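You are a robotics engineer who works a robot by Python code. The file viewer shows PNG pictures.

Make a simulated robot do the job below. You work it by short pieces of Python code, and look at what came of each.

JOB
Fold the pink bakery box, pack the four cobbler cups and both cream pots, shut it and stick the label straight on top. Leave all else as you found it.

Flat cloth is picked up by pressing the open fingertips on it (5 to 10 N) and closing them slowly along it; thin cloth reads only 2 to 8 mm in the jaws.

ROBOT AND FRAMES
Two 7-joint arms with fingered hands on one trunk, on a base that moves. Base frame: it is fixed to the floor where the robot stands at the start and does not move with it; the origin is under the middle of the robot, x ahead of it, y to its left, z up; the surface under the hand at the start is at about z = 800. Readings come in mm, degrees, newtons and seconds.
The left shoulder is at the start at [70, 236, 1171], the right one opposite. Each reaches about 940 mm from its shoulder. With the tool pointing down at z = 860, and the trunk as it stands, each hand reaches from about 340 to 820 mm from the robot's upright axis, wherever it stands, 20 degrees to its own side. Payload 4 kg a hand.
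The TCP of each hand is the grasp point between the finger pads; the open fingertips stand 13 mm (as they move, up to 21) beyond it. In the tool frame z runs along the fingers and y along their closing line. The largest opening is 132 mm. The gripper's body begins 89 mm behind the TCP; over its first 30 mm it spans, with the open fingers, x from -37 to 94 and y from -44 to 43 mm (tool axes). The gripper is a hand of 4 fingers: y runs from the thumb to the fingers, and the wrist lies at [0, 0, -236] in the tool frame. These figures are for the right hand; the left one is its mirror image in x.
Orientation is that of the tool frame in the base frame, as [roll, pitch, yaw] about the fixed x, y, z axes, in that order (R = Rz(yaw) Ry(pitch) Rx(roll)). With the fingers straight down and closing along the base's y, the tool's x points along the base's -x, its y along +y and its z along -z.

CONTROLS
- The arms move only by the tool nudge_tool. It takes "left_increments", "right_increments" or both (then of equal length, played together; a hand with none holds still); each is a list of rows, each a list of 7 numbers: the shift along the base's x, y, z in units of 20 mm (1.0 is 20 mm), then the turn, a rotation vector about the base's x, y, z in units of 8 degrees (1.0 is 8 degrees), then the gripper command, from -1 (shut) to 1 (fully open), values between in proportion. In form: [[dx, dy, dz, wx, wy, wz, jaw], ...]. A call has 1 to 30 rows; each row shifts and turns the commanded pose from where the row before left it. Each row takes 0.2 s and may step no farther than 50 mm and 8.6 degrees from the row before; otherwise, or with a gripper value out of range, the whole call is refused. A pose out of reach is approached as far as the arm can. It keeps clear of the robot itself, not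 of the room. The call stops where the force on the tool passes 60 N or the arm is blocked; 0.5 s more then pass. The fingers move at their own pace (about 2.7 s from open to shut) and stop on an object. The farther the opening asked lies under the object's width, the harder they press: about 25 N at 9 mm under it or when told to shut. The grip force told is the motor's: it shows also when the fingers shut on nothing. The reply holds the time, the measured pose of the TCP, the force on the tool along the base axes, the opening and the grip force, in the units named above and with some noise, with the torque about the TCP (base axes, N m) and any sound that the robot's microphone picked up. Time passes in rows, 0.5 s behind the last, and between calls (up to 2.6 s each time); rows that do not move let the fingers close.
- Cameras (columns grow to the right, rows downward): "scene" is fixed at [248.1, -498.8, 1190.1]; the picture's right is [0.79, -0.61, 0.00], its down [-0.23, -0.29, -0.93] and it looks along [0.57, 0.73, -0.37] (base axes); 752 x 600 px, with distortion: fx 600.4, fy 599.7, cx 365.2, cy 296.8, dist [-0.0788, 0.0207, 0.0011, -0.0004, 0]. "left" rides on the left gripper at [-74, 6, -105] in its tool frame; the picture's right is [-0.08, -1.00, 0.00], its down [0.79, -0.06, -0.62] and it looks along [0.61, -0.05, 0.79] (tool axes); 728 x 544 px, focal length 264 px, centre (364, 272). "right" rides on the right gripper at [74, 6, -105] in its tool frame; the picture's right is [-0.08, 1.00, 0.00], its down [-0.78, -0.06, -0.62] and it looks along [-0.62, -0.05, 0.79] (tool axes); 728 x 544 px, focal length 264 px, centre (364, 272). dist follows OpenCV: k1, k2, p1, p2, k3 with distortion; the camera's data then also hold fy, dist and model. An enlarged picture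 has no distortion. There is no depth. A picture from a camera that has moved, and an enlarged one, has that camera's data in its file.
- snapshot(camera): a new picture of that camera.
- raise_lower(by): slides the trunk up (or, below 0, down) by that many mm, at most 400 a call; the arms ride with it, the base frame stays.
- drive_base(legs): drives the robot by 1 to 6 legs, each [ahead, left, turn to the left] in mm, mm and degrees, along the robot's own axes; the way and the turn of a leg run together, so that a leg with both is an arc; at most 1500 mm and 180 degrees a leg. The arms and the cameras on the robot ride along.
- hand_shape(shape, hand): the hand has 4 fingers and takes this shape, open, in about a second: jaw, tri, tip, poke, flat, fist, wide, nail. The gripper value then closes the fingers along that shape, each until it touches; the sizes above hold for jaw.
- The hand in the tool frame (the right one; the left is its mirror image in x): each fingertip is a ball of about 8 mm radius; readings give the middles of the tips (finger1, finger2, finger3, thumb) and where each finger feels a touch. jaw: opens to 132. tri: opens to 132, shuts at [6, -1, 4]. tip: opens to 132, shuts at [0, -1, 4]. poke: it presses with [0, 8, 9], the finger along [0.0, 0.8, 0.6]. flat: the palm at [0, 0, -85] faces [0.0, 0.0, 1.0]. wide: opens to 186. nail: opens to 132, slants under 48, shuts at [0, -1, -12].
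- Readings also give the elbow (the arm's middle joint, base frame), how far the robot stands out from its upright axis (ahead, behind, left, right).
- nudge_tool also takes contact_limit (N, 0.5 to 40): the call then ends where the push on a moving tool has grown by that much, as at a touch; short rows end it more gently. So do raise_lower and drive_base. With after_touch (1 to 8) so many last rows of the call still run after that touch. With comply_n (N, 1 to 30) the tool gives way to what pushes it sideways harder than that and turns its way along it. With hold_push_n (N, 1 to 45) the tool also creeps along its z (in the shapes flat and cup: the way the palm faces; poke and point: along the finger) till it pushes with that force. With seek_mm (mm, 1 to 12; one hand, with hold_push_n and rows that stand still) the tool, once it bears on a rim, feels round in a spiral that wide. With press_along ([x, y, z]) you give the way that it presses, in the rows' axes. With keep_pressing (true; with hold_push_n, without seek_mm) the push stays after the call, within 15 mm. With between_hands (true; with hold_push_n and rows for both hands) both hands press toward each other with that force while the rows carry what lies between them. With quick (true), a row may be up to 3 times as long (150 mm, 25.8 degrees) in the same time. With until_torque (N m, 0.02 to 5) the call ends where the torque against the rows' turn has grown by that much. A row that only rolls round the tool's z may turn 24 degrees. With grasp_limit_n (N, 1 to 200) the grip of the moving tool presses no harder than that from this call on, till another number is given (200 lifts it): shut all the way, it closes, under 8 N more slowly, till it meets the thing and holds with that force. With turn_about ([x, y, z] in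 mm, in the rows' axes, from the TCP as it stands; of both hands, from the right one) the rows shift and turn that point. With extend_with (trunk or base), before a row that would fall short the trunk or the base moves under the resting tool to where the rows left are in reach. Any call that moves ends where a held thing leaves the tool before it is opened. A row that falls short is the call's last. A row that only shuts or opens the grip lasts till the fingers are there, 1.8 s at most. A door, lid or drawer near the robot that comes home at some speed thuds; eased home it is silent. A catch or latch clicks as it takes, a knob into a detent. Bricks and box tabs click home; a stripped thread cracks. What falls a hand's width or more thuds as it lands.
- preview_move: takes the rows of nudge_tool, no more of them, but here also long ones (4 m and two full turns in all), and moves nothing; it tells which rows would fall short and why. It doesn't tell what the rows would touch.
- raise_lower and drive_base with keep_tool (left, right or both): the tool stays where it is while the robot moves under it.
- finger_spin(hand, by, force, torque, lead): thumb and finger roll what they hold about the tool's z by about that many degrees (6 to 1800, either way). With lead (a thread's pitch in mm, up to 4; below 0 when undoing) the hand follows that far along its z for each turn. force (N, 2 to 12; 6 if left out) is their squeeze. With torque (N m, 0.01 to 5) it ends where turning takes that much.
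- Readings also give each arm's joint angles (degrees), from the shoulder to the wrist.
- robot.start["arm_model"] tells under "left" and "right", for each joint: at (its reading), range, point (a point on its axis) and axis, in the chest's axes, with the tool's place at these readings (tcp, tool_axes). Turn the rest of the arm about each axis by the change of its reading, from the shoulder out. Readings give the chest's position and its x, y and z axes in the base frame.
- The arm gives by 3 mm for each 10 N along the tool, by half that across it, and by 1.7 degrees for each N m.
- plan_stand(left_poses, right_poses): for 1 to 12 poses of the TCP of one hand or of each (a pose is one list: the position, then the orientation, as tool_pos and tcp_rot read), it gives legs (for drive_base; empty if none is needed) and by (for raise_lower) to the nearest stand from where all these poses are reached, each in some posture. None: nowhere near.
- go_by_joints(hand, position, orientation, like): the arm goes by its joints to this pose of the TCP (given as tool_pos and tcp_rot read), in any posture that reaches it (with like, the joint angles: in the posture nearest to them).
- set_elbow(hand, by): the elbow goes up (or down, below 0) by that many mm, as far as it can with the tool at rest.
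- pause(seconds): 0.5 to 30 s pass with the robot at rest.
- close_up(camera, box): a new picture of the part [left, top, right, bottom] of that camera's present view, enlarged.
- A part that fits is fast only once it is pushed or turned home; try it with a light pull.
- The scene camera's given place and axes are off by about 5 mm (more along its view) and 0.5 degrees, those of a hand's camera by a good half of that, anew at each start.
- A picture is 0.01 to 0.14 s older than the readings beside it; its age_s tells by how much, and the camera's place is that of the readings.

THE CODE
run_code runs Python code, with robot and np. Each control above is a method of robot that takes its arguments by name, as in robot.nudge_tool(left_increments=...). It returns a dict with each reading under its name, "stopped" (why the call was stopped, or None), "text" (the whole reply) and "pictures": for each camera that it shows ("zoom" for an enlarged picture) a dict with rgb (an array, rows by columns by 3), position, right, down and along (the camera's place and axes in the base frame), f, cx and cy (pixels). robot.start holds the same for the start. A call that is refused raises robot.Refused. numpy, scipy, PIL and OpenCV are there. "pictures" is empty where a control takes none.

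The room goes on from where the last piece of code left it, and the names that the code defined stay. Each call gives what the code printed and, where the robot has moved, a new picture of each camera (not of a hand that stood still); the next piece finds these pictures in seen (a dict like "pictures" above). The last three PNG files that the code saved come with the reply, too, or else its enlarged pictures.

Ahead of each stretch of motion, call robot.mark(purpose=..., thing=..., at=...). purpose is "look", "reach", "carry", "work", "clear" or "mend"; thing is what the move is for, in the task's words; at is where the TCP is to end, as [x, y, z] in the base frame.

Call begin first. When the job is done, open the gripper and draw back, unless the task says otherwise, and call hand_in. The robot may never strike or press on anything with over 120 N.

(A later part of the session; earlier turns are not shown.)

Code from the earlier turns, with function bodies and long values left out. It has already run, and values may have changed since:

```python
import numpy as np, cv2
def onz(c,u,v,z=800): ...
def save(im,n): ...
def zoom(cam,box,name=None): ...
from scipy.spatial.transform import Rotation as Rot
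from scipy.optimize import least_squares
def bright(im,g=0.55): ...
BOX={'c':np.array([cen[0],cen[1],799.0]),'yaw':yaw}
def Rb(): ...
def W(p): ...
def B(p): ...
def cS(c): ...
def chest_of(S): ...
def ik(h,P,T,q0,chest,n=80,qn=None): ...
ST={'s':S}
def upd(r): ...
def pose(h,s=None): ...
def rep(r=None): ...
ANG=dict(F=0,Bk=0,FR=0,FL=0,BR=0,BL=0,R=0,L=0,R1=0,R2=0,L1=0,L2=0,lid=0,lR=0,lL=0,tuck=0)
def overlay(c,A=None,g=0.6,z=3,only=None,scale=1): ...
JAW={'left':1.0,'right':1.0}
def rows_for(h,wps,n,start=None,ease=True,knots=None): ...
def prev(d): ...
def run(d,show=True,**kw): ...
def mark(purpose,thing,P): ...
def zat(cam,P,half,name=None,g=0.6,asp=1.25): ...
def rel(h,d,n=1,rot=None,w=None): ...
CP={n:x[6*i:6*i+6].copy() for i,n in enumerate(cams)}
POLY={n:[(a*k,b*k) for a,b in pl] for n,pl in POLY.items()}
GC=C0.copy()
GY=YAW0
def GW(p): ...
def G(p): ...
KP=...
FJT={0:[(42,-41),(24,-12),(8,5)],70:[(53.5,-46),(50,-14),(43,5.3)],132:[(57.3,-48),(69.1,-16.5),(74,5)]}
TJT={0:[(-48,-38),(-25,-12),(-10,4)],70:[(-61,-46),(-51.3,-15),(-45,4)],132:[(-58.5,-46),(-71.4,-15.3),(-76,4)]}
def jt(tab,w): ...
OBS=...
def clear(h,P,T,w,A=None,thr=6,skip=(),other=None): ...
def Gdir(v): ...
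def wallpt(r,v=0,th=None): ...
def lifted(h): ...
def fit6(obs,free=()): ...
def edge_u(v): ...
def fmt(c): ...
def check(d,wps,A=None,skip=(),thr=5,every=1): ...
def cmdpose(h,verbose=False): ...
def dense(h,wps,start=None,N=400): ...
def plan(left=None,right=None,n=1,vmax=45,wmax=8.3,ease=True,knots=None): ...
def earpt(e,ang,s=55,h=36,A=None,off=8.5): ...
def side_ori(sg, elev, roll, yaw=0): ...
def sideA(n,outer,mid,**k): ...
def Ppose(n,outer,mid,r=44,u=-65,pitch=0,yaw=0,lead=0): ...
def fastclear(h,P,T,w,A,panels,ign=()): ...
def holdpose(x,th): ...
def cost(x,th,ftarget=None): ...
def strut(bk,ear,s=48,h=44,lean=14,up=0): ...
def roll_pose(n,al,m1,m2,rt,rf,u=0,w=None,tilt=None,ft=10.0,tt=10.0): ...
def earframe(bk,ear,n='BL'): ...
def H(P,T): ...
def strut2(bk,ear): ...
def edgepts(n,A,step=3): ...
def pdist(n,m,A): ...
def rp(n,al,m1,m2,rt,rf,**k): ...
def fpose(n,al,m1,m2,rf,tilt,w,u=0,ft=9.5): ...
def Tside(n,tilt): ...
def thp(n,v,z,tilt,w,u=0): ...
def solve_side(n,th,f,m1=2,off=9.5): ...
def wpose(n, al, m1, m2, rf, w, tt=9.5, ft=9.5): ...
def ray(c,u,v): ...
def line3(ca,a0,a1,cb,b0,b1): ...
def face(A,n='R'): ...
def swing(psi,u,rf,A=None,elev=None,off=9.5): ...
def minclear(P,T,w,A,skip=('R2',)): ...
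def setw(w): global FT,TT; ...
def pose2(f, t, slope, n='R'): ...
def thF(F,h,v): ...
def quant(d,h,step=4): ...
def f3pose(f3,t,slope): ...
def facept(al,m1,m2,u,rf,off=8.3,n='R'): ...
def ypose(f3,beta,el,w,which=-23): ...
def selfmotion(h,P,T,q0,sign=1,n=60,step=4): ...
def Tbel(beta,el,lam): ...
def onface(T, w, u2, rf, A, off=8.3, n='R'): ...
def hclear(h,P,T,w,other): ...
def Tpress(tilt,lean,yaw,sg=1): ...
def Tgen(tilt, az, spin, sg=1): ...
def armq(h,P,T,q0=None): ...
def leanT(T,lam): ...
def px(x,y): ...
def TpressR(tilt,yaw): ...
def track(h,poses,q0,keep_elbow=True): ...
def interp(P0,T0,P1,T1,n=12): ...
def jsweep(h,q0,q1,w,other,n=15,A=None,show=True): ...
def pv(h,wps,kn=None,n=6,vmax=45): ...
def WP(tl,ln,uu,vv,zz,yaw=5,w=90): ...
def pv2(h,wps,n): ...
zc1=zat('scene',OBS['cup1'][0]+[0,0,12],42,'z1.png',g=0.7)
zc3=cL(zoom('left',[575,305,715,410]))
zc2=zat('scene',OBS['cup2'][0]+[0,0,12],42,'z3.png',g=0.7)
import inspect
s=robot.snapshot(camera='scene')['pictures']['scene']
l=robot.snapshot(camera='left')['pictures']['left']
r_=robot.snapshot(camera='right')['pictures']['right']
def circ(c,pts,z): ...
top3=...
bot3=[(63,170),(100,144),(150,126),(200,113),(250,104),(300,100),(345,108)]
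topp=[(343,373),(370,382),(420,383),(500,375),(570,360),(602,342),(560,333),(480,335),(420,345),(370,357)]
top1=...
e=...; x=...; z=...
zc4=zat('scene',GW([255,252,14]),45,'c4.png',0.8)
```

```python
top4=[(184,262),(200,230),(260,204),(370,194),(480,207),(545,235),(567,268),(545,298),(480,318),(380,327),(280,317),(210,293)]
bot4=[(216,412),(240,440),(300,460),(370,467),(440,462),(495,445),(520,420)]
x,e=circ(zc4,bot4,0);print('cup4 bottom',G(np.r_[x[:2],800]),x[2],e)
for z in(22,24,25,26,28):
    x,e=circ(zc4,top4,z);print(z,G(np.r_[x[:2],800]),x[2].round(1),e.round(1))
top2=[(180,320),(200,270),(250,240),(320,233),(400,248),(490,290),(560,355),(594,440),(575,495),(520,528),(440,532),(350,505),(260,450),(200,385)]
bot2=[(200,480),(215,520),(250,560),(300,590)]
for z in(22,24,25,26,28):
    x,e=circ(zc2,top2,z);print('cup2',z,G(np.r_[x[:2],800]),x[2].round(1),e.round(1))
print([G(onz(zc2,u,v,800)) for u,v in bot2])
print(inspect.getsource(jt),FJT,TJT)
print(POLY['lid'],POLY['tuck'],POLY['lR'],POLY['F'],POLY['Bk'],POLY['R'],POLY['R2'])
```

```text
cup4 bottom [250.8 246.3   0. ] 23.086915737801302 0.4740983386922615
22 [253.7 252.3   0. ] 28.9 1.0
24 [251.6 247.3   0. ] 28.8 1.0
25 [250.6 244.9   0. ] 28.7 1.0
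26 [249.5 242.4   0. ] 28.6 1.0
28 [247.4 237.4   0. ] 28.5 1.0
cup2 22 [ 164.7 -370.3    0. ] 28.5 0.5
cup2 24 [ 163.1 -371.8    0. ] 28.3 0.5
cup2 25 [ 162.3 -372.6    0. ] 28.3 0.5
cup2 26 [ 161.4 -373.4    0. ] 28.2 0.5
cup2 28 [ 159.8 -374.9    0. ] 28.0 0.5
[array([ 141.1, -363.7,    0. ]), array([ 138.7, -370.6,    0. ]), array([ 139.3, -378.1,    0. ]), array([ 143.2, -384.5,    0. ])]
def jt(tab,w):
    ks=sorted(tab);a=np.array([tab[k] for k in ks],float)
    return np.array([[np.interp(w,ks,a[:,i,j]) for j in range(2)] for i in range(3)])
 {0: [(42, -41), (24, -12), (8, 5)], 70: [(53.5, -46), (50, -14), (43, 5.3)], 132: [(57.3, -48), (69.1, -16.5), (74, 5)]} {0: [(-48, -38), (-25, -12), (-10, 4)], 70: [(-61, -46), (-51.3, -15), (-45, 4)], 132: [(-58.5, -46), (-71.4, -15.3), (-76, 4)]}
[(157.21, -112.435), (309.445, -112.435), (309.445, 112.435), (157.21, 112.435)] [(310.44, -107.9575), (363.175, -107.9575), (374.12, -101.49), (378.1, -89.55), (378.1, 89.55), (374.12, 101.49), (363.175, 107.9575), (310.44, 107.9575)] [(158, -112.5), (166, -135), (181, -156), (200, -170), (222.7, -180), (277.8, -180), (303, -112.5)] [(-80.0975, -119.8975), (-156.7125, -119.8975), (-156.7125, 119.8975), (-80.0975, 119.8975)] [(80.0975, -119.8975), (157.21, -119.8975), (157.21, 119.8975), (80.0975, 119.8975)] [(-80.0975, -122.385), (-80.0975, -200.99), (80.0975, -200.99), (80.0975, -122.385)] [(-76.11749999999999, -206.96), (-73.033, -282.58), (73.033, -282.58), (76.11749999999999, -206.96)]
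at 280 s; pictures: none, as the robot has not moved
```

```python
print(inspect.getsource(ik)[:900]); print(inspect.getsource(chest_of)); print(GY,GC)
ITEM={'cup1':(38.7,-347.8),'cup2':(163,-372),'cup3':(-123,367),'cup4':(251,247),'pot1':(-86,461),'pot2':(-100,585)}
for k,v in ITEM.items(): OBS[k]=(GW([v[0],v[1],0]),29 if 'cup' in k else 22,25)
def Tg(phi,tilt,lean,h):
    # table frame: closing azimuth phi (thumb->fingers), wrist tilted to thumb side by tilt, and to camera side by lean
    y=np.array([np.cos(np.radians(phi)),np.sin(np.radians(phi)),0]);z=np.array([0,0,-1.]);T=np.c_[np.cross(y,z),y,z]
    T=T@Rot.from_euler('x',-tilt,degrees=True).as_matrix()@Rot.from_euler('y',-lean if h=='right' else lean,degrees=True).as_matrix()
    return Rot.from_euler('z',GY,degrees=True).as_matrix()@T
RG=Rot.from_euler('z',GY,degrees=True).as_matrix()
for h,phi in(('right',90),('left',270)):
    T=Tg(phi,7,10,h);print(h,'wrist dir',-(RG.T@T[:,2]).round(2),'y',(RG.T@T[:,1]).round(2))
def best(h,P,T,du,dz,q0=None):
    cp,cr=chest_of(ST['s']);ch=(cp+Gdir([du,0,dz]),cr)
    q,ep,er,m,el=ik(h,P,T,q0 if q0 is not None else ST['s'][h+'_joint angles'],ch)
    return '%s e%.0f/%.0f m%.0f el%s'%(q.round().astype(int),ep,er,m,G(el).round())
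for dz in(0,-60,-120):
    print('dz',dz)
    for k,h,T in[('cup4','left',Tg(290,7,10,'left')),('cup3','left',Tg(290,7,0,'left')),('pot1','left',Tg(200,0,0,'left')),('pot2','left',Tg(220,0,0,'left')),('cup1','right',Tg(90,7,0,'right')),('cup2','right',Tg(90,7,10,'right'))]:
        print('  ',k,best(h,GW([*ITEM[k],18]),T,125,dz))
    for nm,h,p,T in[('FR','left',(-62,-81),Tg(270,7,0,'left')),('BR','left',(25,-81),Tg(270,7,10,'left')),('pot','left',(-18,-47),Tg(180,0,0,'left')),('FL','right',(-62,31),Tg(90,7,0,'right')),('BL','right',(25,31),Tg(90,7,10,'right'))]:
        print('  ',nm,best(h,GW([*p,21]),T,125,dz))
```

```text
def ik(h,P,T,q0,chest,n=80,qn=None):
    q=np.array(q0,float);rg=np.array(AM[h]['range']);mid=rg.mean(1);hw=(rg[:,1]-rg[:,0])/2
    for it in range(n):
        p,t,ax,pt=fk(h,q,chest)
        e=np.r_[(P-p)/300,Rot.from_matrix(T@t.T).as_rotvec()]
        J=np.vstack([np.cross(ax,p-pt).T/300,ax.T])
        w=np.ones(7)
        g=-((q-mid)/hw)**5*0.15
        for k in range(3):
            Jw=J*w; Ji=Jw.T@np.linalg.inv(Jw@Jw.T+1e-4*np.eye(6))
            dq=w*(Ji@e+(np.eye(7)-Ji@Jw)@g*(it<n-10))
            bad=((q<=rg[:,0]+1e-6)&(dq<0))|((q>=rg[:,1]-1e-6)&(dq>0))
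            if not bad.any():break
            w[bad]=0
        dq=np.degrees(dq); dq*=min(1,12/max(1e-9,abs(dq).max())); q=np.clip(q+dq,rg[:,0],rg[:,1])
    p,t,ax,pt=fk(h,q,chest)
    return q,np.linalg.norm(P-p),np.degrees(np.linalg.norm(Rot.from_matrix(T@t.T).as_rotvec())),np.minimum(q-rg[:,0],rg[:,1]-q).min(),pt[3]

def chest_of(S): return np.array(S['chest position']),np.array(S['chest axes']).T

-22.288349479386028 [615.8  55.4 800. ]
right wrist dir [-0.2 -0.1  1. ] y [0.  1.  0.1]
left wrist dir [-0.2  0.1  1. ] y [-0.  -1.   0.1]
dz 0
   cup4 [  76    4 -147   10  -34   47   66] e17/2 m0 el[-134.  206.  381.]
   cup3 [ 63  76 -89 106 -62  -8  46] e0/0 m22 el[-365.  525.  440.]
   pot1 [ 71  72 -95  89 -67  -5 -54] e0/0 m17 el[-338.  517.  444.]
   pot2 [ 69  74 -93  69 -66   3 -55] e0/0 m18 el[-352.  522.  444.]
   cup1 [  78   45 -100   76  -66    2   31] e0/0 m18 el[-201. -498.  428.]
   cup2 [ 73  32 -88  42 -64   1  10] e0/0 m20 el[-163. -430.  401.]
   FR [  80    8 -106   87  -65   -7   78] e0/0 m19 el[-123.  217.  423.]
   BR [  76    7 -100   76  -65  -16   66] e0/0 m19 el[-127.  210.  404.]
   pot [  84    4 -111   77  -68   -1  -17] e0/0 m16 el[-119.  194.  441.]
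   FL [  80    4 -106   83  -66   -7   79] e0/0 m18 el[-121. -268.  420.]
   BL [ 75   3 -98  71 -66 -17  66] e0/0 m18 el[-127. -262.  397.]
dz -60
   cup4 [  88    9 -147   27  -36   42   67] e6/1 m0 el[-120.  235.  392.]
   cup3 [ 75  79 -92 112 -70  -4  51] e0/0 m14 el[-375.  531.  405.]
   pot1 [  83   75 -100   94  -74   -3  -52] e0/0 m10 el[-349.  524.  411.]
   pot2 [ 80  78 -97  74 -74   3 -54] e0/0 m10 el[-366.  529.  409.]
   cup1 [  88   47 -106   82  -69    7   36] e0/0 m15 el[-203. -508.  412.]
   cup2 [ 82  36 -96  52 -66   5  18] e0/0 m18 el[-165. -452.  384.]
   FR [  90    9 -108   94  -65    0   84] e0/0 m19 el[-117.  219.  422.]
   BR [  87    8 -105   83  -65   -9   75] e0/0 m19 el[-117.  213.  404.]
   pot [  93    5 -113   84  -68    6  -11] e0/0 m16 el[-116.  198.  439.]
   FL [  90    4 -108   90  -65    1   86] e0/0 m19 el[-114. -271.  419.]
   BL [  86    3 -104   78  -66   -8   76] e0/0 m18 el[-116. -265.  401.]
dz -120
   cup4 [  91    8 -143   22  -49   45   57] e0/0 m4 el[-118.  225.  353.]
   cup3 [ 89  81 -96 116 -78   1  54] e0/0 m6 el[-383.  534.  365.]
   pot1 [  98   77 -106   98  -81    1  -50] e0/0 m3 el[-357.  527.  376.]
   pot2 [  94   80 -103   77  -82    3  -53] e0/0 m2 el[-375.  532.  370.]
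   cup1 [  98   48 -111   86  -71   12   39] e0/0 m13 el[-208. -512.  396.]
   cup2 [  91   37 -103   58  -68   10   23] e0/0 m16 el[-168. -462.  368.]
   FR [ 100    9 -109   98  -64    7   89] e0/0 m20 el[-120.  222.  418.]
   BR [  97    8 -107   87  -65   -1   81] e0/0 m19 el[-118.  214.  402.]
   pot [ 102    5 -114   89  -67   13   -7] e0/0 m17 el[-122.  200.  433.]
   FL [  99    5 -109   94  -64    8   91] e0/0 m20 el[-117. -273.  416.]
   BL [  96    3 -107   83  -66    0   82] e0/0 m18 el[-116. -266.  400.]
at 280 s; pictures: none, as the robot has not moved
```

```python
pR,TR=cmdpose('right',True);pL,TL=cmdpose('left',True)
print('R',B(pR),'L',B(pL))
dyaw=GY-BOX['yaw'];Rz=Rot.from_euler('z',dyaw,degrees=True).as_matrix();cn=GW([-145,-25,0])
pL2=cn+Rz@(pL-BOX['c'])+[0,0,2.5];TL2=Rz@TL
Tc1=Tg(90,7,0,'right')
wR=[(pR+Rb()@[0,-5,24],TR,108),(pR+Rb()@[-6,-45,85],TR,100),(GW([-175,-150,165]),Rot.from_rotvec(0.5*Rot.from_matrix(Tc1@TR.T).as_rotvec()).as_matrix()@TR,90),(GW([ITEM['cup1'][0]-125,ITEM['cup1'][1],110]),Tc1,84)]
wL=[(pL,TL,0),(pL+[0,0,1],TL,0),(pL+[0,0,2.5],TL,0),(pL2,TL2,0)]
kn=[3,3,4,7]
print(JAW)
d=plan(left=wL,right=wR,knots=kn,n=18);d=quant(d,'right')
for r_ in d['left_increments']: r_[6]=JAW['left']
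prev(d)
n=len(d['left_increments']);ps=rows_for('right',wR,n,knots=kn)[1]
for i in range(0,10):
    P,T=ps[i];print(i,B(P).round(),{k:(v[0][0],str(v[0][1])) for k,v in clear('right',P,T,108,thr=12).items()},hclear('right',P,T,108,('left',pL,TL,12)))
```

```text
right cmd-meas [  0.7  -1.  -16.1] rot extra [-0.6  0.4 -0. ] rot model [-2.7  1.7 -0.4]
left cmd-meas [-1.8  1.3 -0.6] rot extra [-0.  -0.   0.2] rot model [-0.  0.  0.]
R [21.  55.7 43.2] L [-27.9 122.6  32. ]
{'left': -1.0, 'right': 0.6363636363636365}
18 rows: every row is in reach
left fingertips at the last pose, as now bent (base frame): [[469.0, 208.0, 824.0], [490.0, 199.0, 830.0], [510.0, 191.0, 837.0], [498.0, 222.0, 833.0]]
right fingertips at the last pose, as now bent (base frame): [[407.0, -164.0, 914.0], [428.0, -173.0, 914.0], [448.0, -185.0, 912.0], [379.0, -292.0, 899.0]]
0 [21. 56. 44.] {'base': (2.9, 'thtip'), 'BL': (-8.3, 'f1tip'), 'L': (-5.4, 'f1tip'), 'L1': (-6.3, 'f1dist'), 'L2': (-8.2, 'f1dist'), 'table': (5.9, 'thtip')} (np.float64(13.9), 'f1prox', 'f3prox')
1 [21. 55. 50.] {'base': (7.9, 'thtip'), 'BL': (-7.8, 'f1tip'), 'L': (-4.5, 'f1tip'), 'L1': (-5.7, 'f1dist'), 'L2': (-8.2, 'f1dist'), 'table': (10.9, 'thtip')} (np.float64(15.3), 'f1prox', 'f3prox')
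2 [21. 53. 59.] {'BL': (1.2, 'f1tip'), 'L': (-2.5, 'f1tip'), 'L1': (-8.3, 'f1tip'), 'L2': (-7.1, 'f1tip')} (np.float64(18.9), 'f1prox', 'f3prox')
3 [21. 49. 72.] {'L': (7.0, 'f1tip'), 'L1': (3.4, 'f1tip'), 'L2': (5.5, 'f1tip')} (np.float64(22.1), 'f1prox', 'palm')
4 [19. 39. 94.] {} (np.float64(22.1), 'f1mid', 'block')
5 [ 16.  22. 118.] {} (np.float64(28.0), 'f1tip', 'block')
6 [ 14.   1. 134.] {} (np.float64(36.4), 'f1tip', 'palm')
7 [ 12. -31. 147.] {} (np.float64(56.4), 'f1tip', 'palm')
8 [  9. -71. 158.] {} (np.float64(88.9), 'f1tip', 'palm')
9 [   8. -110.  164.] {} (np.float64(124.4), 'f1tip', 'palm')
at 280 s; pictures: scene
```

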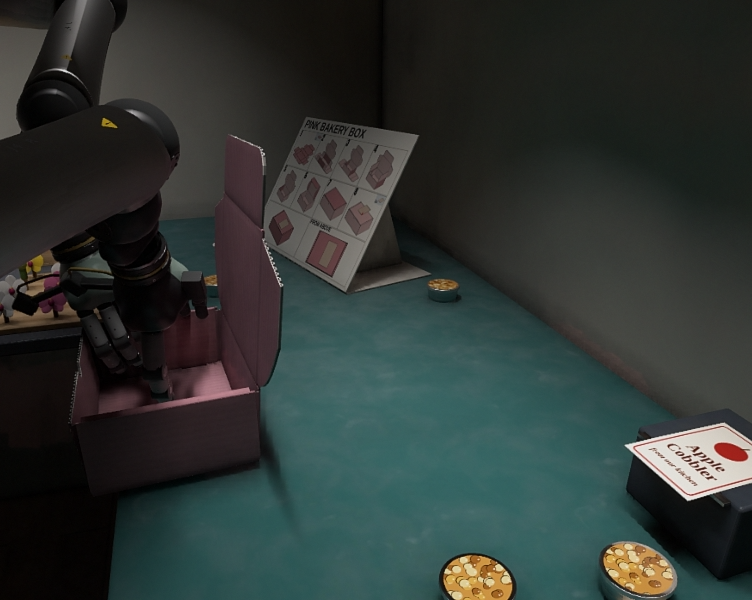

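```python
mark('carry','pink bakery box back onto the table',pL2)
r=run(d,grasp_limit_n=18)
BOX['c']=cn.copy();BOX['yaw']=GY
s=cS(robot.snapshot(camera='scene')['pictures']['scene']);save(overlay(s,scale=2)[200:1200,0:1100],'s.png')
```

```text
t 284.7 stopped: None
left B [ 38.  119.3  34.6] z [0.28, -0.03, -0.96] y [-0.11, -0.99, -0.0] F [-0.5 -0.4 -0.4] w 11.2 g 18.2 q [91, 29, -122, 113, -57, -28, 79]
right B [  74.7 -330.   109.7] z [0.01, 0.12, -0.99] y [0.11, 0.99, 0.12] F [ 0.5  0.5 -0.9] w 83.0 g 0.1 q [93, 48, -108, 86, -70, 8, 39]
    left_touch: [[-22.6, 5.9, 5.3], [-0.7, 6.1, 4.0], [23.6, 6.0, 4.1], [-0.3, -3.0, 1.1]]
at 285 s; pictures: scene, right, left, s.png
```

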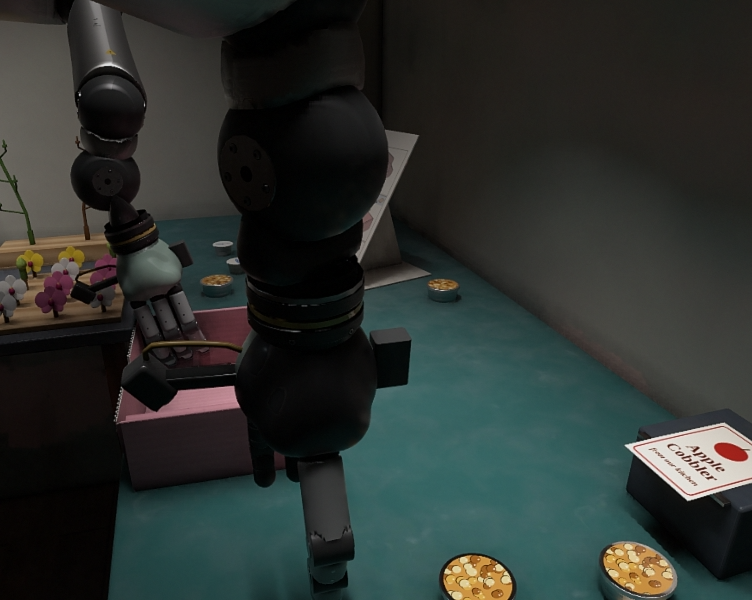

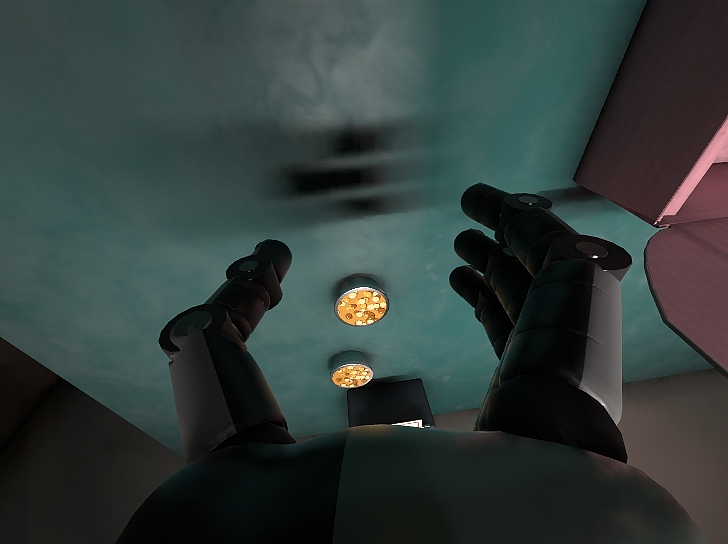

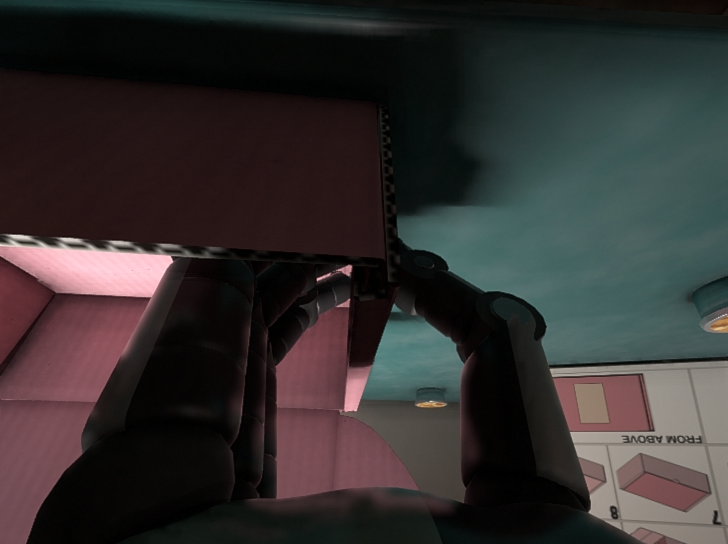

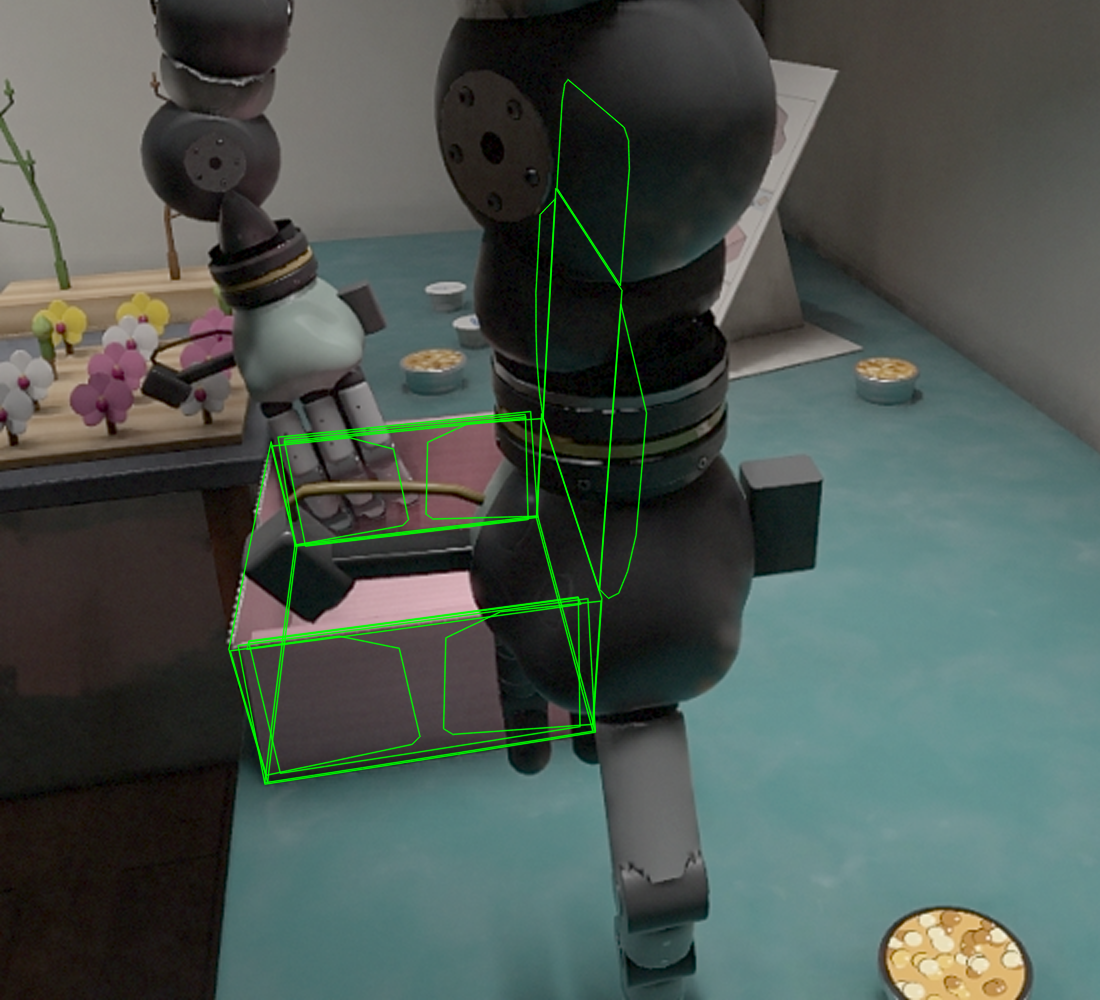

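```python
p0=pose('left')[0];T0=pose('left')[1]
mark('carry','pink bakery box to the middle of the table',p0+Gdir([125,0,0]))
r=upd(robot.drive_base(legs=[[125,0,0]]))
p1,T1=pose('left');dR=T1@T0.T;dy=np.degrees(Rot.from_matrix(dR).as_rotvec()[2])
BOX['c']=p1+Rot.from_euler('z',dy,degrees=True).as_matrix()@(BOX['c']-p0);BOX['c'][2]=800;BOX['yaw']+=dy
rep(r);print(G(BOX['c']),BOX['yaw'],r['robot x, y, heading'],G([*r['robot x, y, heading'][:2],800]))
s=cS(robot.snapshot(camera='scene')['pictures']['scene']);save(overlay(s,scale=2)[100:1100,0:1100],'s.png')
```

```text
t 286.6 stopped: None
left B [-26.7 122.3  33.4] z [0.28, -0.0, -0.96] y [-0.0, -1.0, 0.0] F [-0.8  0.  -0.1] w 11.1 g 18.3 q [91, 29, -122, 113, -57, -28, 79]
right B [  58.4 -322.2  109.3] z [-0.0, 0.12, -0.99] y [0.0, 0.99, 0.12] F [-0.1 -0.3  1.2] w 83.0 g 0.1 q [93, 48, -108, 86, -70, 8, 39]
    left_touch: [[-23.1, 5.9, 5.2], [-0.2, 6.1, 4.1], [22.9, 5.8, 3.5], [0.2, -3.6, 1.0]]
[-18.7 -24.5   0. ] -22.188349504770816 [110.3, 219.8, -21.8] [-530.1  -39.6    0. ]
at 287 s; pictures: scene, right, left, s.png
```

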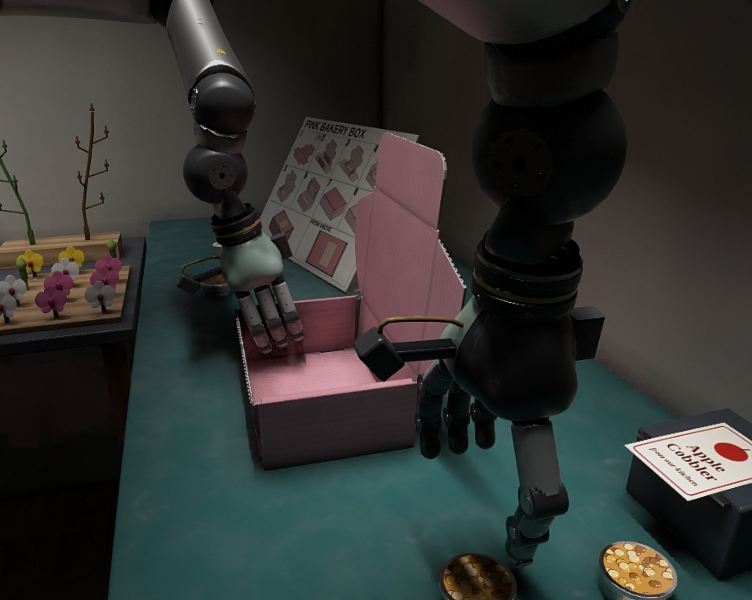

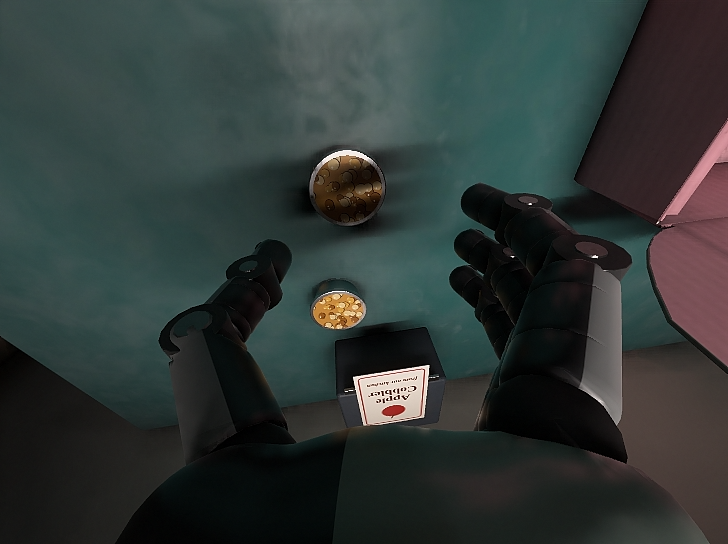

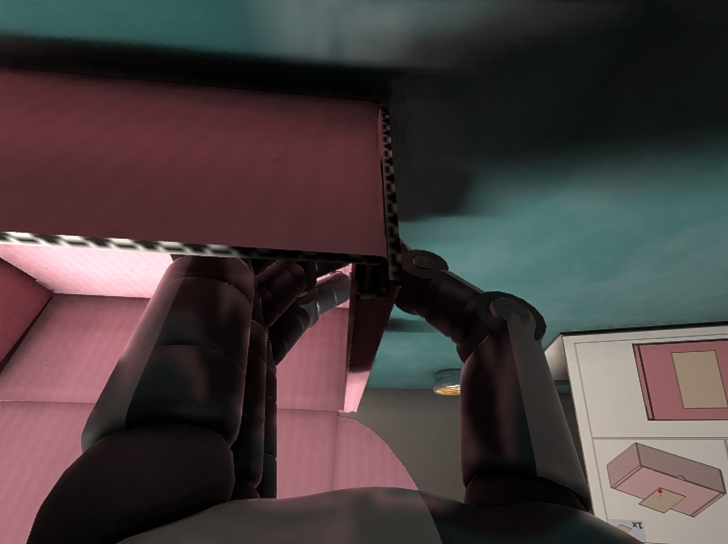

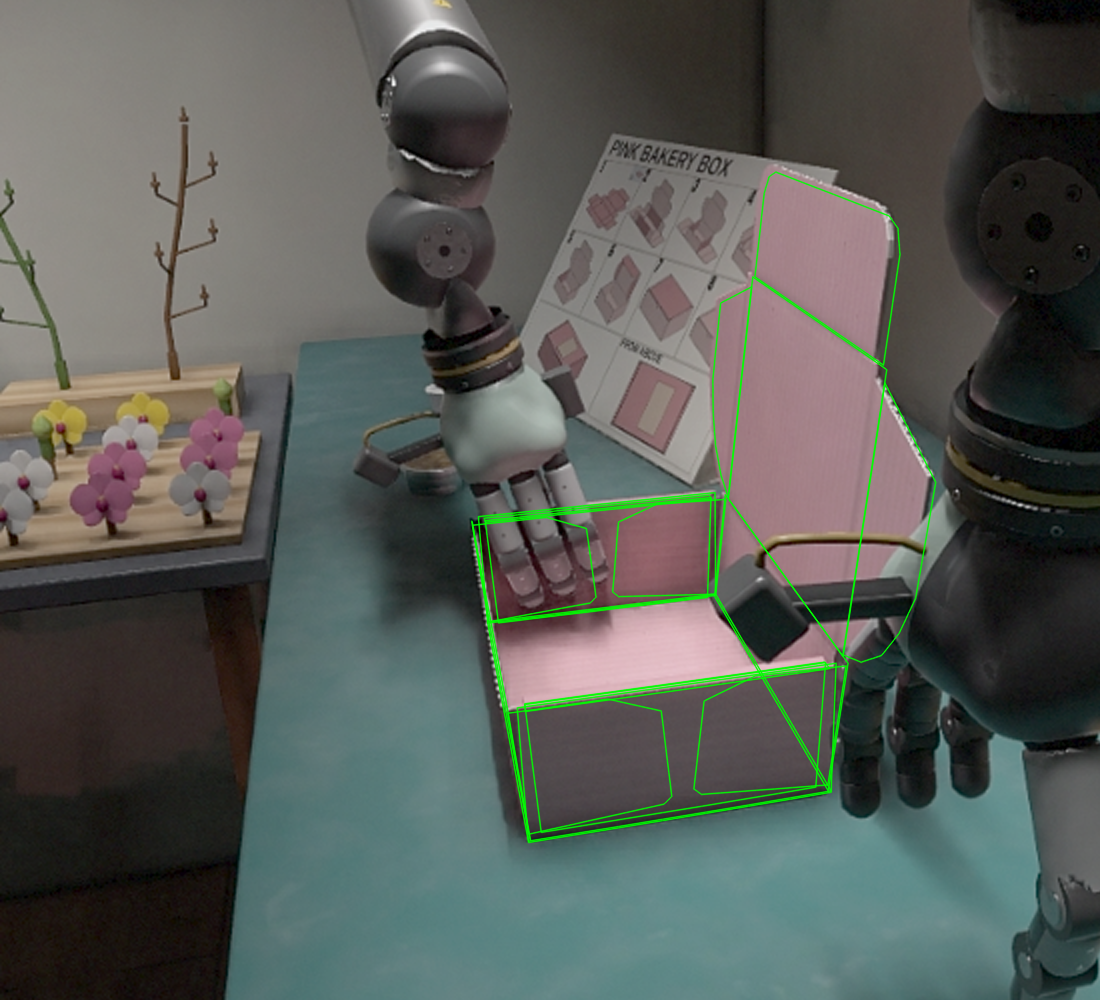

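```python
zr1=zat('right',GW([*ITEM['cup1'],24]),40,'c1.png',0.6)
zlab=zat('right',GW([255,-327,74]),70,'lab.png',0.8)
zr2=zat('right',GW([*ITEM['cup2'],18]),40)
pL,TL=cmdpose('left',True)
Tp=Tg(180,0,0,'left')
def slerp(Ta,Tb,a): return Rot.from_rotvec(a*Rot.from_matrix(Tb@Ta.T).as_rotvec()).as_matrix()@Ta
mark('clear','pink bakery box',pL+[0,0,-1.5])
d0={'left_increments':rel('left',[0,0,-1.5],1,w=38)+rel('left',[0,0,0],2,w=38)}
r=run(d0)
pL,TL=cmdpose('left')
wL=[(pL+Rb()@[-3,0,40],TL,50),(pL+Rb()@[-10,25,85],TL,62),(GW([-80,280,135]),slerp(TL,Tp,0.55),66),(GW([*ITEM['pot1'],85]),Tp,66)]
kn=[2,2,6,7]
d=quant(plan(left=wL,knots=kn,n=16),'left');prev(d)
check(d,{'left':wL,'knots':kn},thr=4)
```

```text
left cmd-meas [-1.9  0.3  0.2] rot extra [ 0.1 -0.1 -0.3] rot model [0.1 0.  0.1]
t 287.7 stopped: None
left B [-26.9 121.8  33.1] z [0.28, -0.0, -0.96] y [-0.0, -1.0, 0.0] F [-0.2 -0.1 -0.9] w 25.3 g 0.1 q [90, 29, -122, 113, -57, -28, 79]
right B [  56.7 -321.1  109.1] z [0.0, 0.12, -0.99] y [0.0, 0.99, 0.12] F [-0.4 -0.3 -0.1] w 83.0 g 0.2 q [93, 48, -108, 86, -70, 8, 39]
19 rows: every row is in reach
left fingertips at the last pose, as now bent (base frame): [[699.0, 545.0, 880.0], [690.0, 524.0, 880.0], [681.0, 503.0, 880.0], [733.0, 506.0, 883.0]]
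at 288 s; pictures: scene, left, c1.png, lab.png
```

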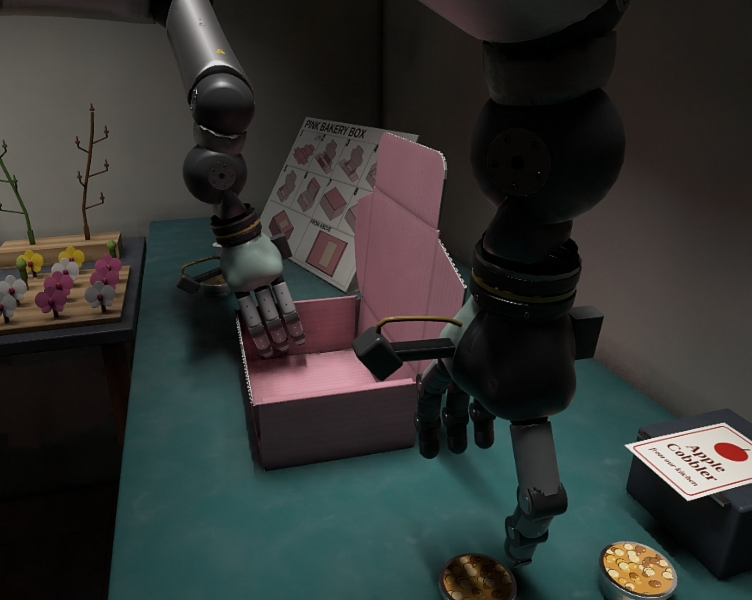

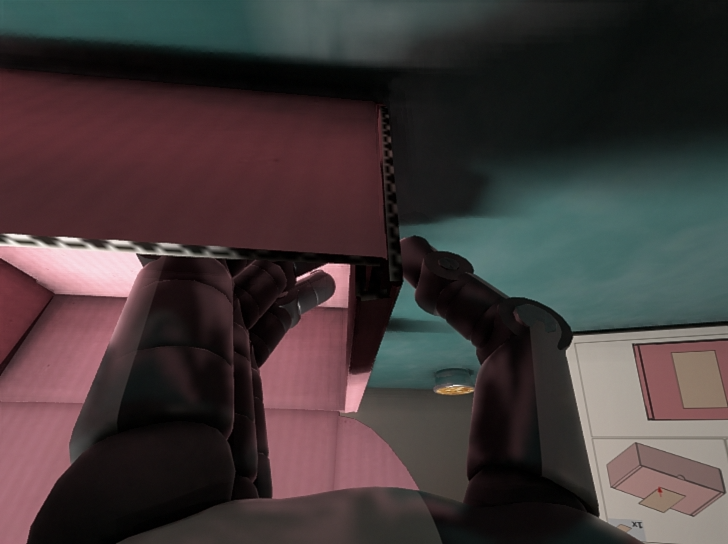

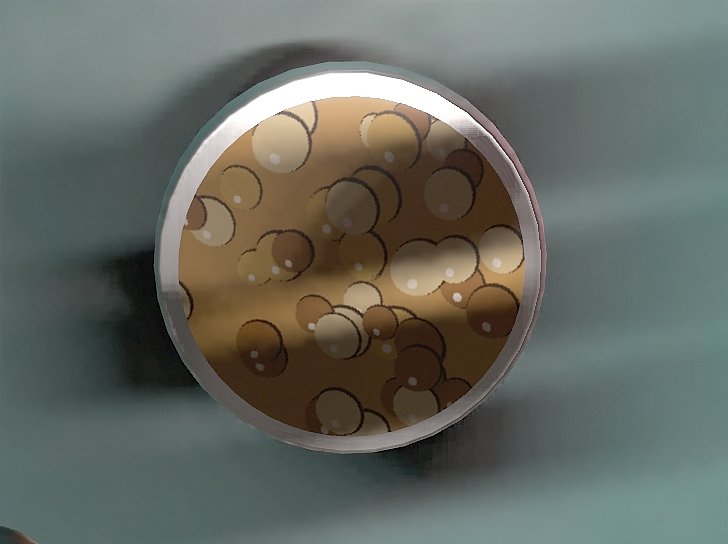

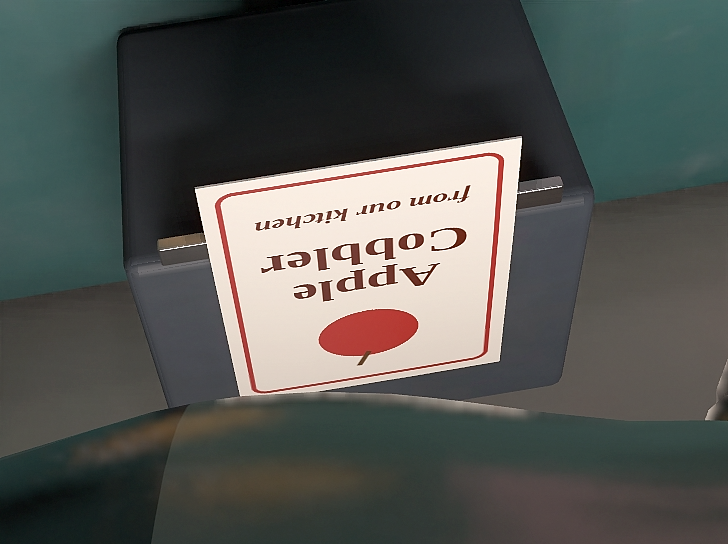

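```python
mark('reach','cream pot',GW([*ITEM['pot1'],85]))
r=run(d)
zl1=zat('left',GW([*ITEM['pot1'],22]),35,'p1.png',0.7)
zs1=zat('scene',GW([*ITEM['pot1'],14]),45,'ps1.png',0.7)
zs2=zat('scene',GW([*ITEM['pot2'],14]),45,'ps2.png',0.7)
c1=[(158,262),(180,170),(250,98),(350,68),(450,98),(520,165),(543,260),(520,350),(450,422),(355,452),(260,425),(185,355)]
print([ (G(np.r_[x[:2],800]),x[2],e) for x,e in [circ(zr1,c1,24)]])
```

```text
t 292.1 stopped: None
left B [-67.9 487.   84.8] z [0.01, -0.0, -1.0] y [-1.0, 0.0, -0.01] F [ 0.5 -1.1  0.7] w 64.8 g 0.1 q [105, 75, -126, 98, -67, 1, -69]
right B [  57.8 -319.4  111.8] z [0.0, 0.12, -0.99] y [0.0, 0.99, 0.12] F [-0.2  0.1  0. ] w 83.0 g 0.0 q [93, 48, -108, 86, -70, 8, 39]
[(array([  38.5, -349.5,    0. ]), np.float64(28.278558876677362), np.float64(0.46534117720238655))]
at 292 s; pictures: scene, left, p1.png, ps1.png, ps2.png
```

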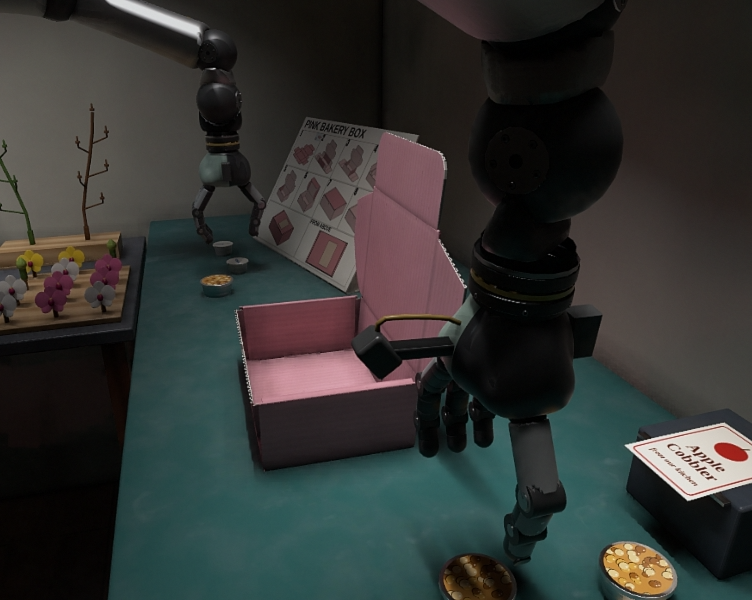

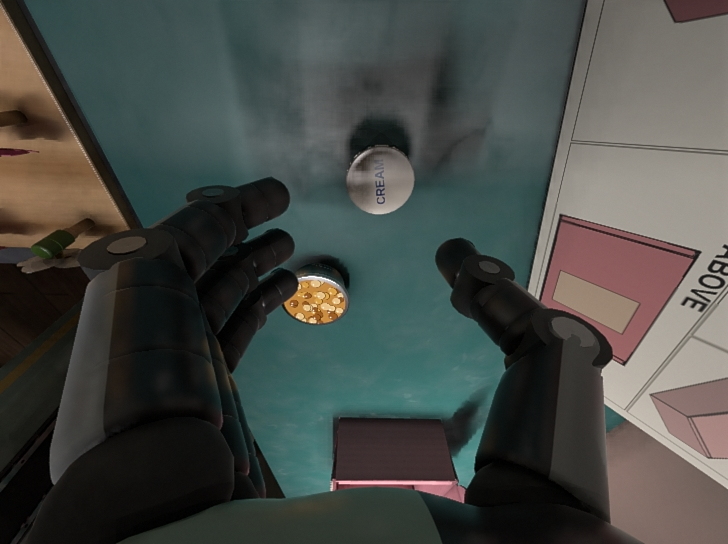

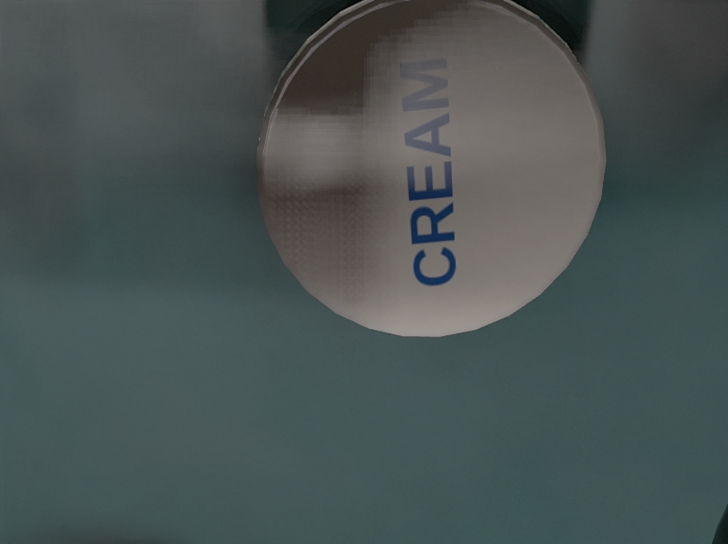

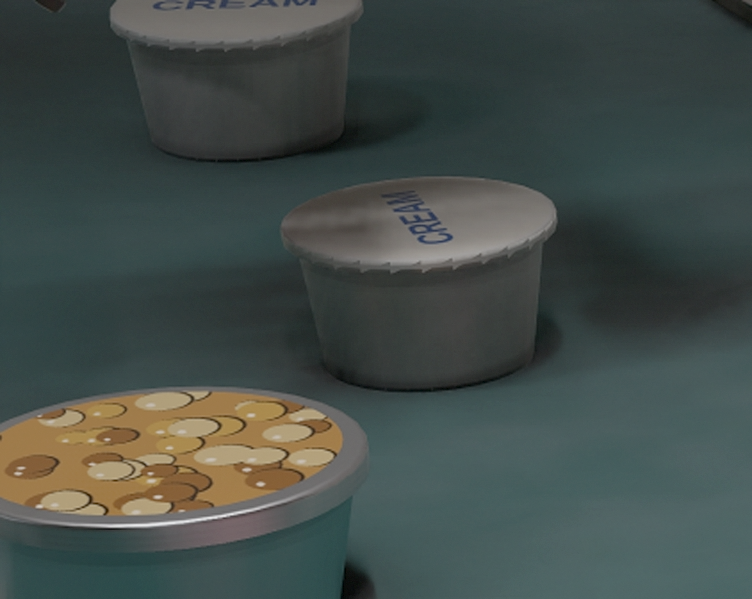

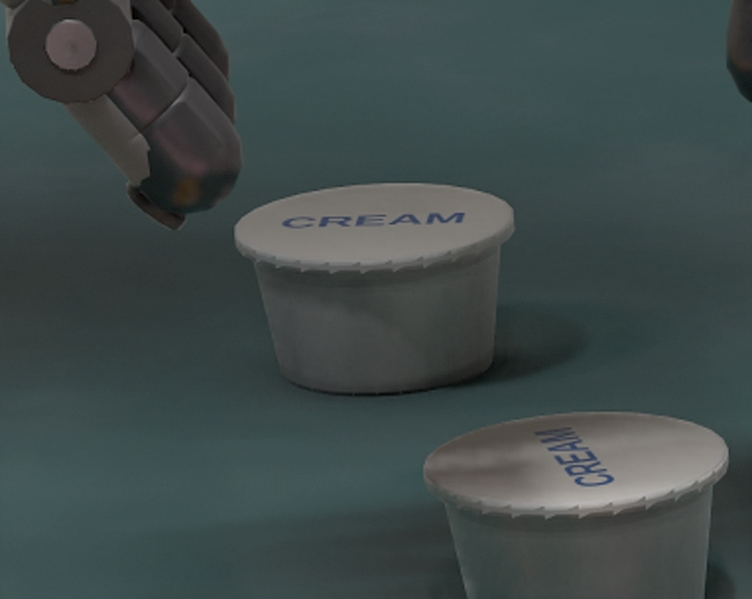

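```python
p1t=[(262,160),(280,85),(340,18),(520,12),(580,70),(605,160),(575,250),(505,317),(425,337),(335,313),(278,240)]
s1t=[(281,230),(310,200),(370,181),(440,177),(510,187),(556,212),(540,236),(480,256),(400,267),(330,262),(295,248)]
s1b=[(322,365),(345,383),(400,390),(460,387),(510,375),(533,352)]
s2t=[(235,232),(265,205),(330,187),(400,183),(470,191),(514,212),(495,236),(430,256),(350,267),(280,262),(248,249)]
s2b=[(277,370),(300,387),(350,394),(410,391),(465,380),(492,358)]
f=lambda c,p,z:(lambda x,e:(G(np.r_[x[:2],800])[:2],round(x[2],1),round(e,1)))(*circ(c,p,z))
print('b',f(zs1,s1b,0),f(zs2,s2b,0))
for z in(20,21,22,23,24): print(z,'hand',f(zl1,p1t,z),'scene',f(zs1,s1t,z),'pot2',f(zs2,s2t,z))
zl3=zat('left',GW([*ITEM['cup3'],18]),40,'c3.png',0.7)
zb=zat('scene',W([-10,0,60]),135);save(overlay(zb,scale=2),'box.png');save(cv2.resize(bright(zb['rgb'],0.6),None,fx=2,fy=2,interpolation=cv2.INTER_CUBIC),'box0.png')
print(KP)
```

```text
b (array([-78.9, 475.5]), np.float64(16.3), np.float64(0.5)) (array([-100.6,  600.6]), np.float64(16.3), np.float64(0.5))
20 hand (array([-79. , 473.6]), np.float64(21.5), np.float64(0.5)) scene (array([-78.8, 482.1]), np.float64(21.6), np.float64(1.4)) pot2 (array([-100.5,  608. ]), np.float64(21.6), np.float64(1.2))
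21 hand (array([-79.1, 473.9]), np.float64(21.4), np.float64(0.5)) scene (array([-79., 479.]), np.float64(21.5), np.float64(1.4)) pot2 (array([-100.6,  604.6]), np.float64(21.5), np.float64(1.2))
22 hand (array([-79.2, 474.3]), np.float64(21.2), np.float64(0.5)) scene (array([-79.1, 475.9]), np.float64(21.5), np.float64(1.4)) pot2 (array([-100.7,  601.2]), np.float64(21.5), np.float64(1.2))
23 hand (array([-79.3, 474.6]), np.float64(21.1), np.float64(0.5)) scene (array([-79.2, 472.8]), np.float64(21.4), np.float64(1.4)) pot2 (array([-100.8,  597.7]), np.float64(21.4), np.float64(1.2))
24 hand (array([-79.4, 475. ]), np.float64(21.0), np.float64(0.5)) scene (array([-79.4, 469.7]), np.float64(21.4), np.float64(1.4)) pot2 (array([-100.8,  594.3]), np.float64(21.3), np.float64(1.2))
{'inRF': ('R2', (-72.8, -282.6, 3)), 'inRB': ('R2', (72.8, -282.6, 3)), 'outRF': ('R', (-80, -201, 3)), 'outRB': ('R', (80, -201, 3)), 'inLF': ('L2', (-72.8, 282.6, 3)), 'inLB': ('L2', (72.8, 282.6, 3)), 'outLF': ('L', (-80, 201, 3)), 'outLB': ('L', (80, 201, 3)), 'fwR': ('F', (-156.6, -120, 3)), 'fwL': ('F', (-156.6, 120, 3)), 'notchR': ('F', (-156.6, -10, 3)), 'notchL': ('F', (-156.6, 10, 3)), 'lidFL': ('lid', (308.7, 112, 3)), 'lidFR': ('lid', (308.7, -112, 3)), 'lidhR': ('Bk', (157, -113.5, 3)), 'lidhL': ('Bk', (157, 113.5, 3)), 'baseFR': ('base', (-80, -121.3, 3)), 'baseBR': ('base', (80, -121.3, 3)), 'lf1R': ('lR', (222.7, -180, 3)), 'lf2R': ('lR', (277.8, -180, 3)), 'eFR0': ('FR', (-86.1, -194, 3)), 'eFR1': ('FR', (-138, -193.4, 3)), 'eFR2': ('FR', (-150.8, -168, 3)), 'eFR3': ('FR', (-154.3, -120, 3)), 'eBR0': ('BR', (86.1, -194, 3)), 'eBR1': ('BR', (138, -193.4, 3)), 'eBR2': ('BR', (150.8, -168, 3)), 'eBR3': ('BR', (154.3, -120, 3)), 'baseFL': ('base', (-80, 121.3, 3)), 'baseBL': ('base',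 (80, 121.3, 3)), 'lf1L': ('lL', (222.7, 180, 3)), 'lf2L': ('lL', (277.8, 180, 3)), 'eFL0': ('FL', (-86.1, 194, 3)), 'eFL1': ('FL', (-138, 193.4, 3)), 'eFL2': ('FL', (-150.8, 168, 3)), 'eFL3': ('FL', (-154.3, 120, 3)), 'eBL0': ('BL', (86.1, 194, 3)), 'eBL1': ('BL', (138, 193.4, 3)), 'eBL2': ('BL', (150.8, 168, 3)), 'eBL3': ('BL', (154.3, 120, 3)), 's1a': ('base', (-58.2, -113.2, 3)), 's1b': ('base', (-25.7, -113.5, 3)), 's2a': ('base', (25, -113.5, 3)), 's2b': ('base', (57.9, -113.5, 3)), 's4a': ('base', (25, 118.6, 3)), 's4b': ('base', (57.6, 118.4, 3)), 's3a': ('base', (-58.2, 118.6, 3)), 's3b': ('base', (-25.7, 118.6, 3)), 's1c': ('base', (-58.3, -117.8, 3)), 's2c': ('base', (57.6, -117.9, 3))}
at 292 s; pictures: c3.png, box.png, box0.png
```

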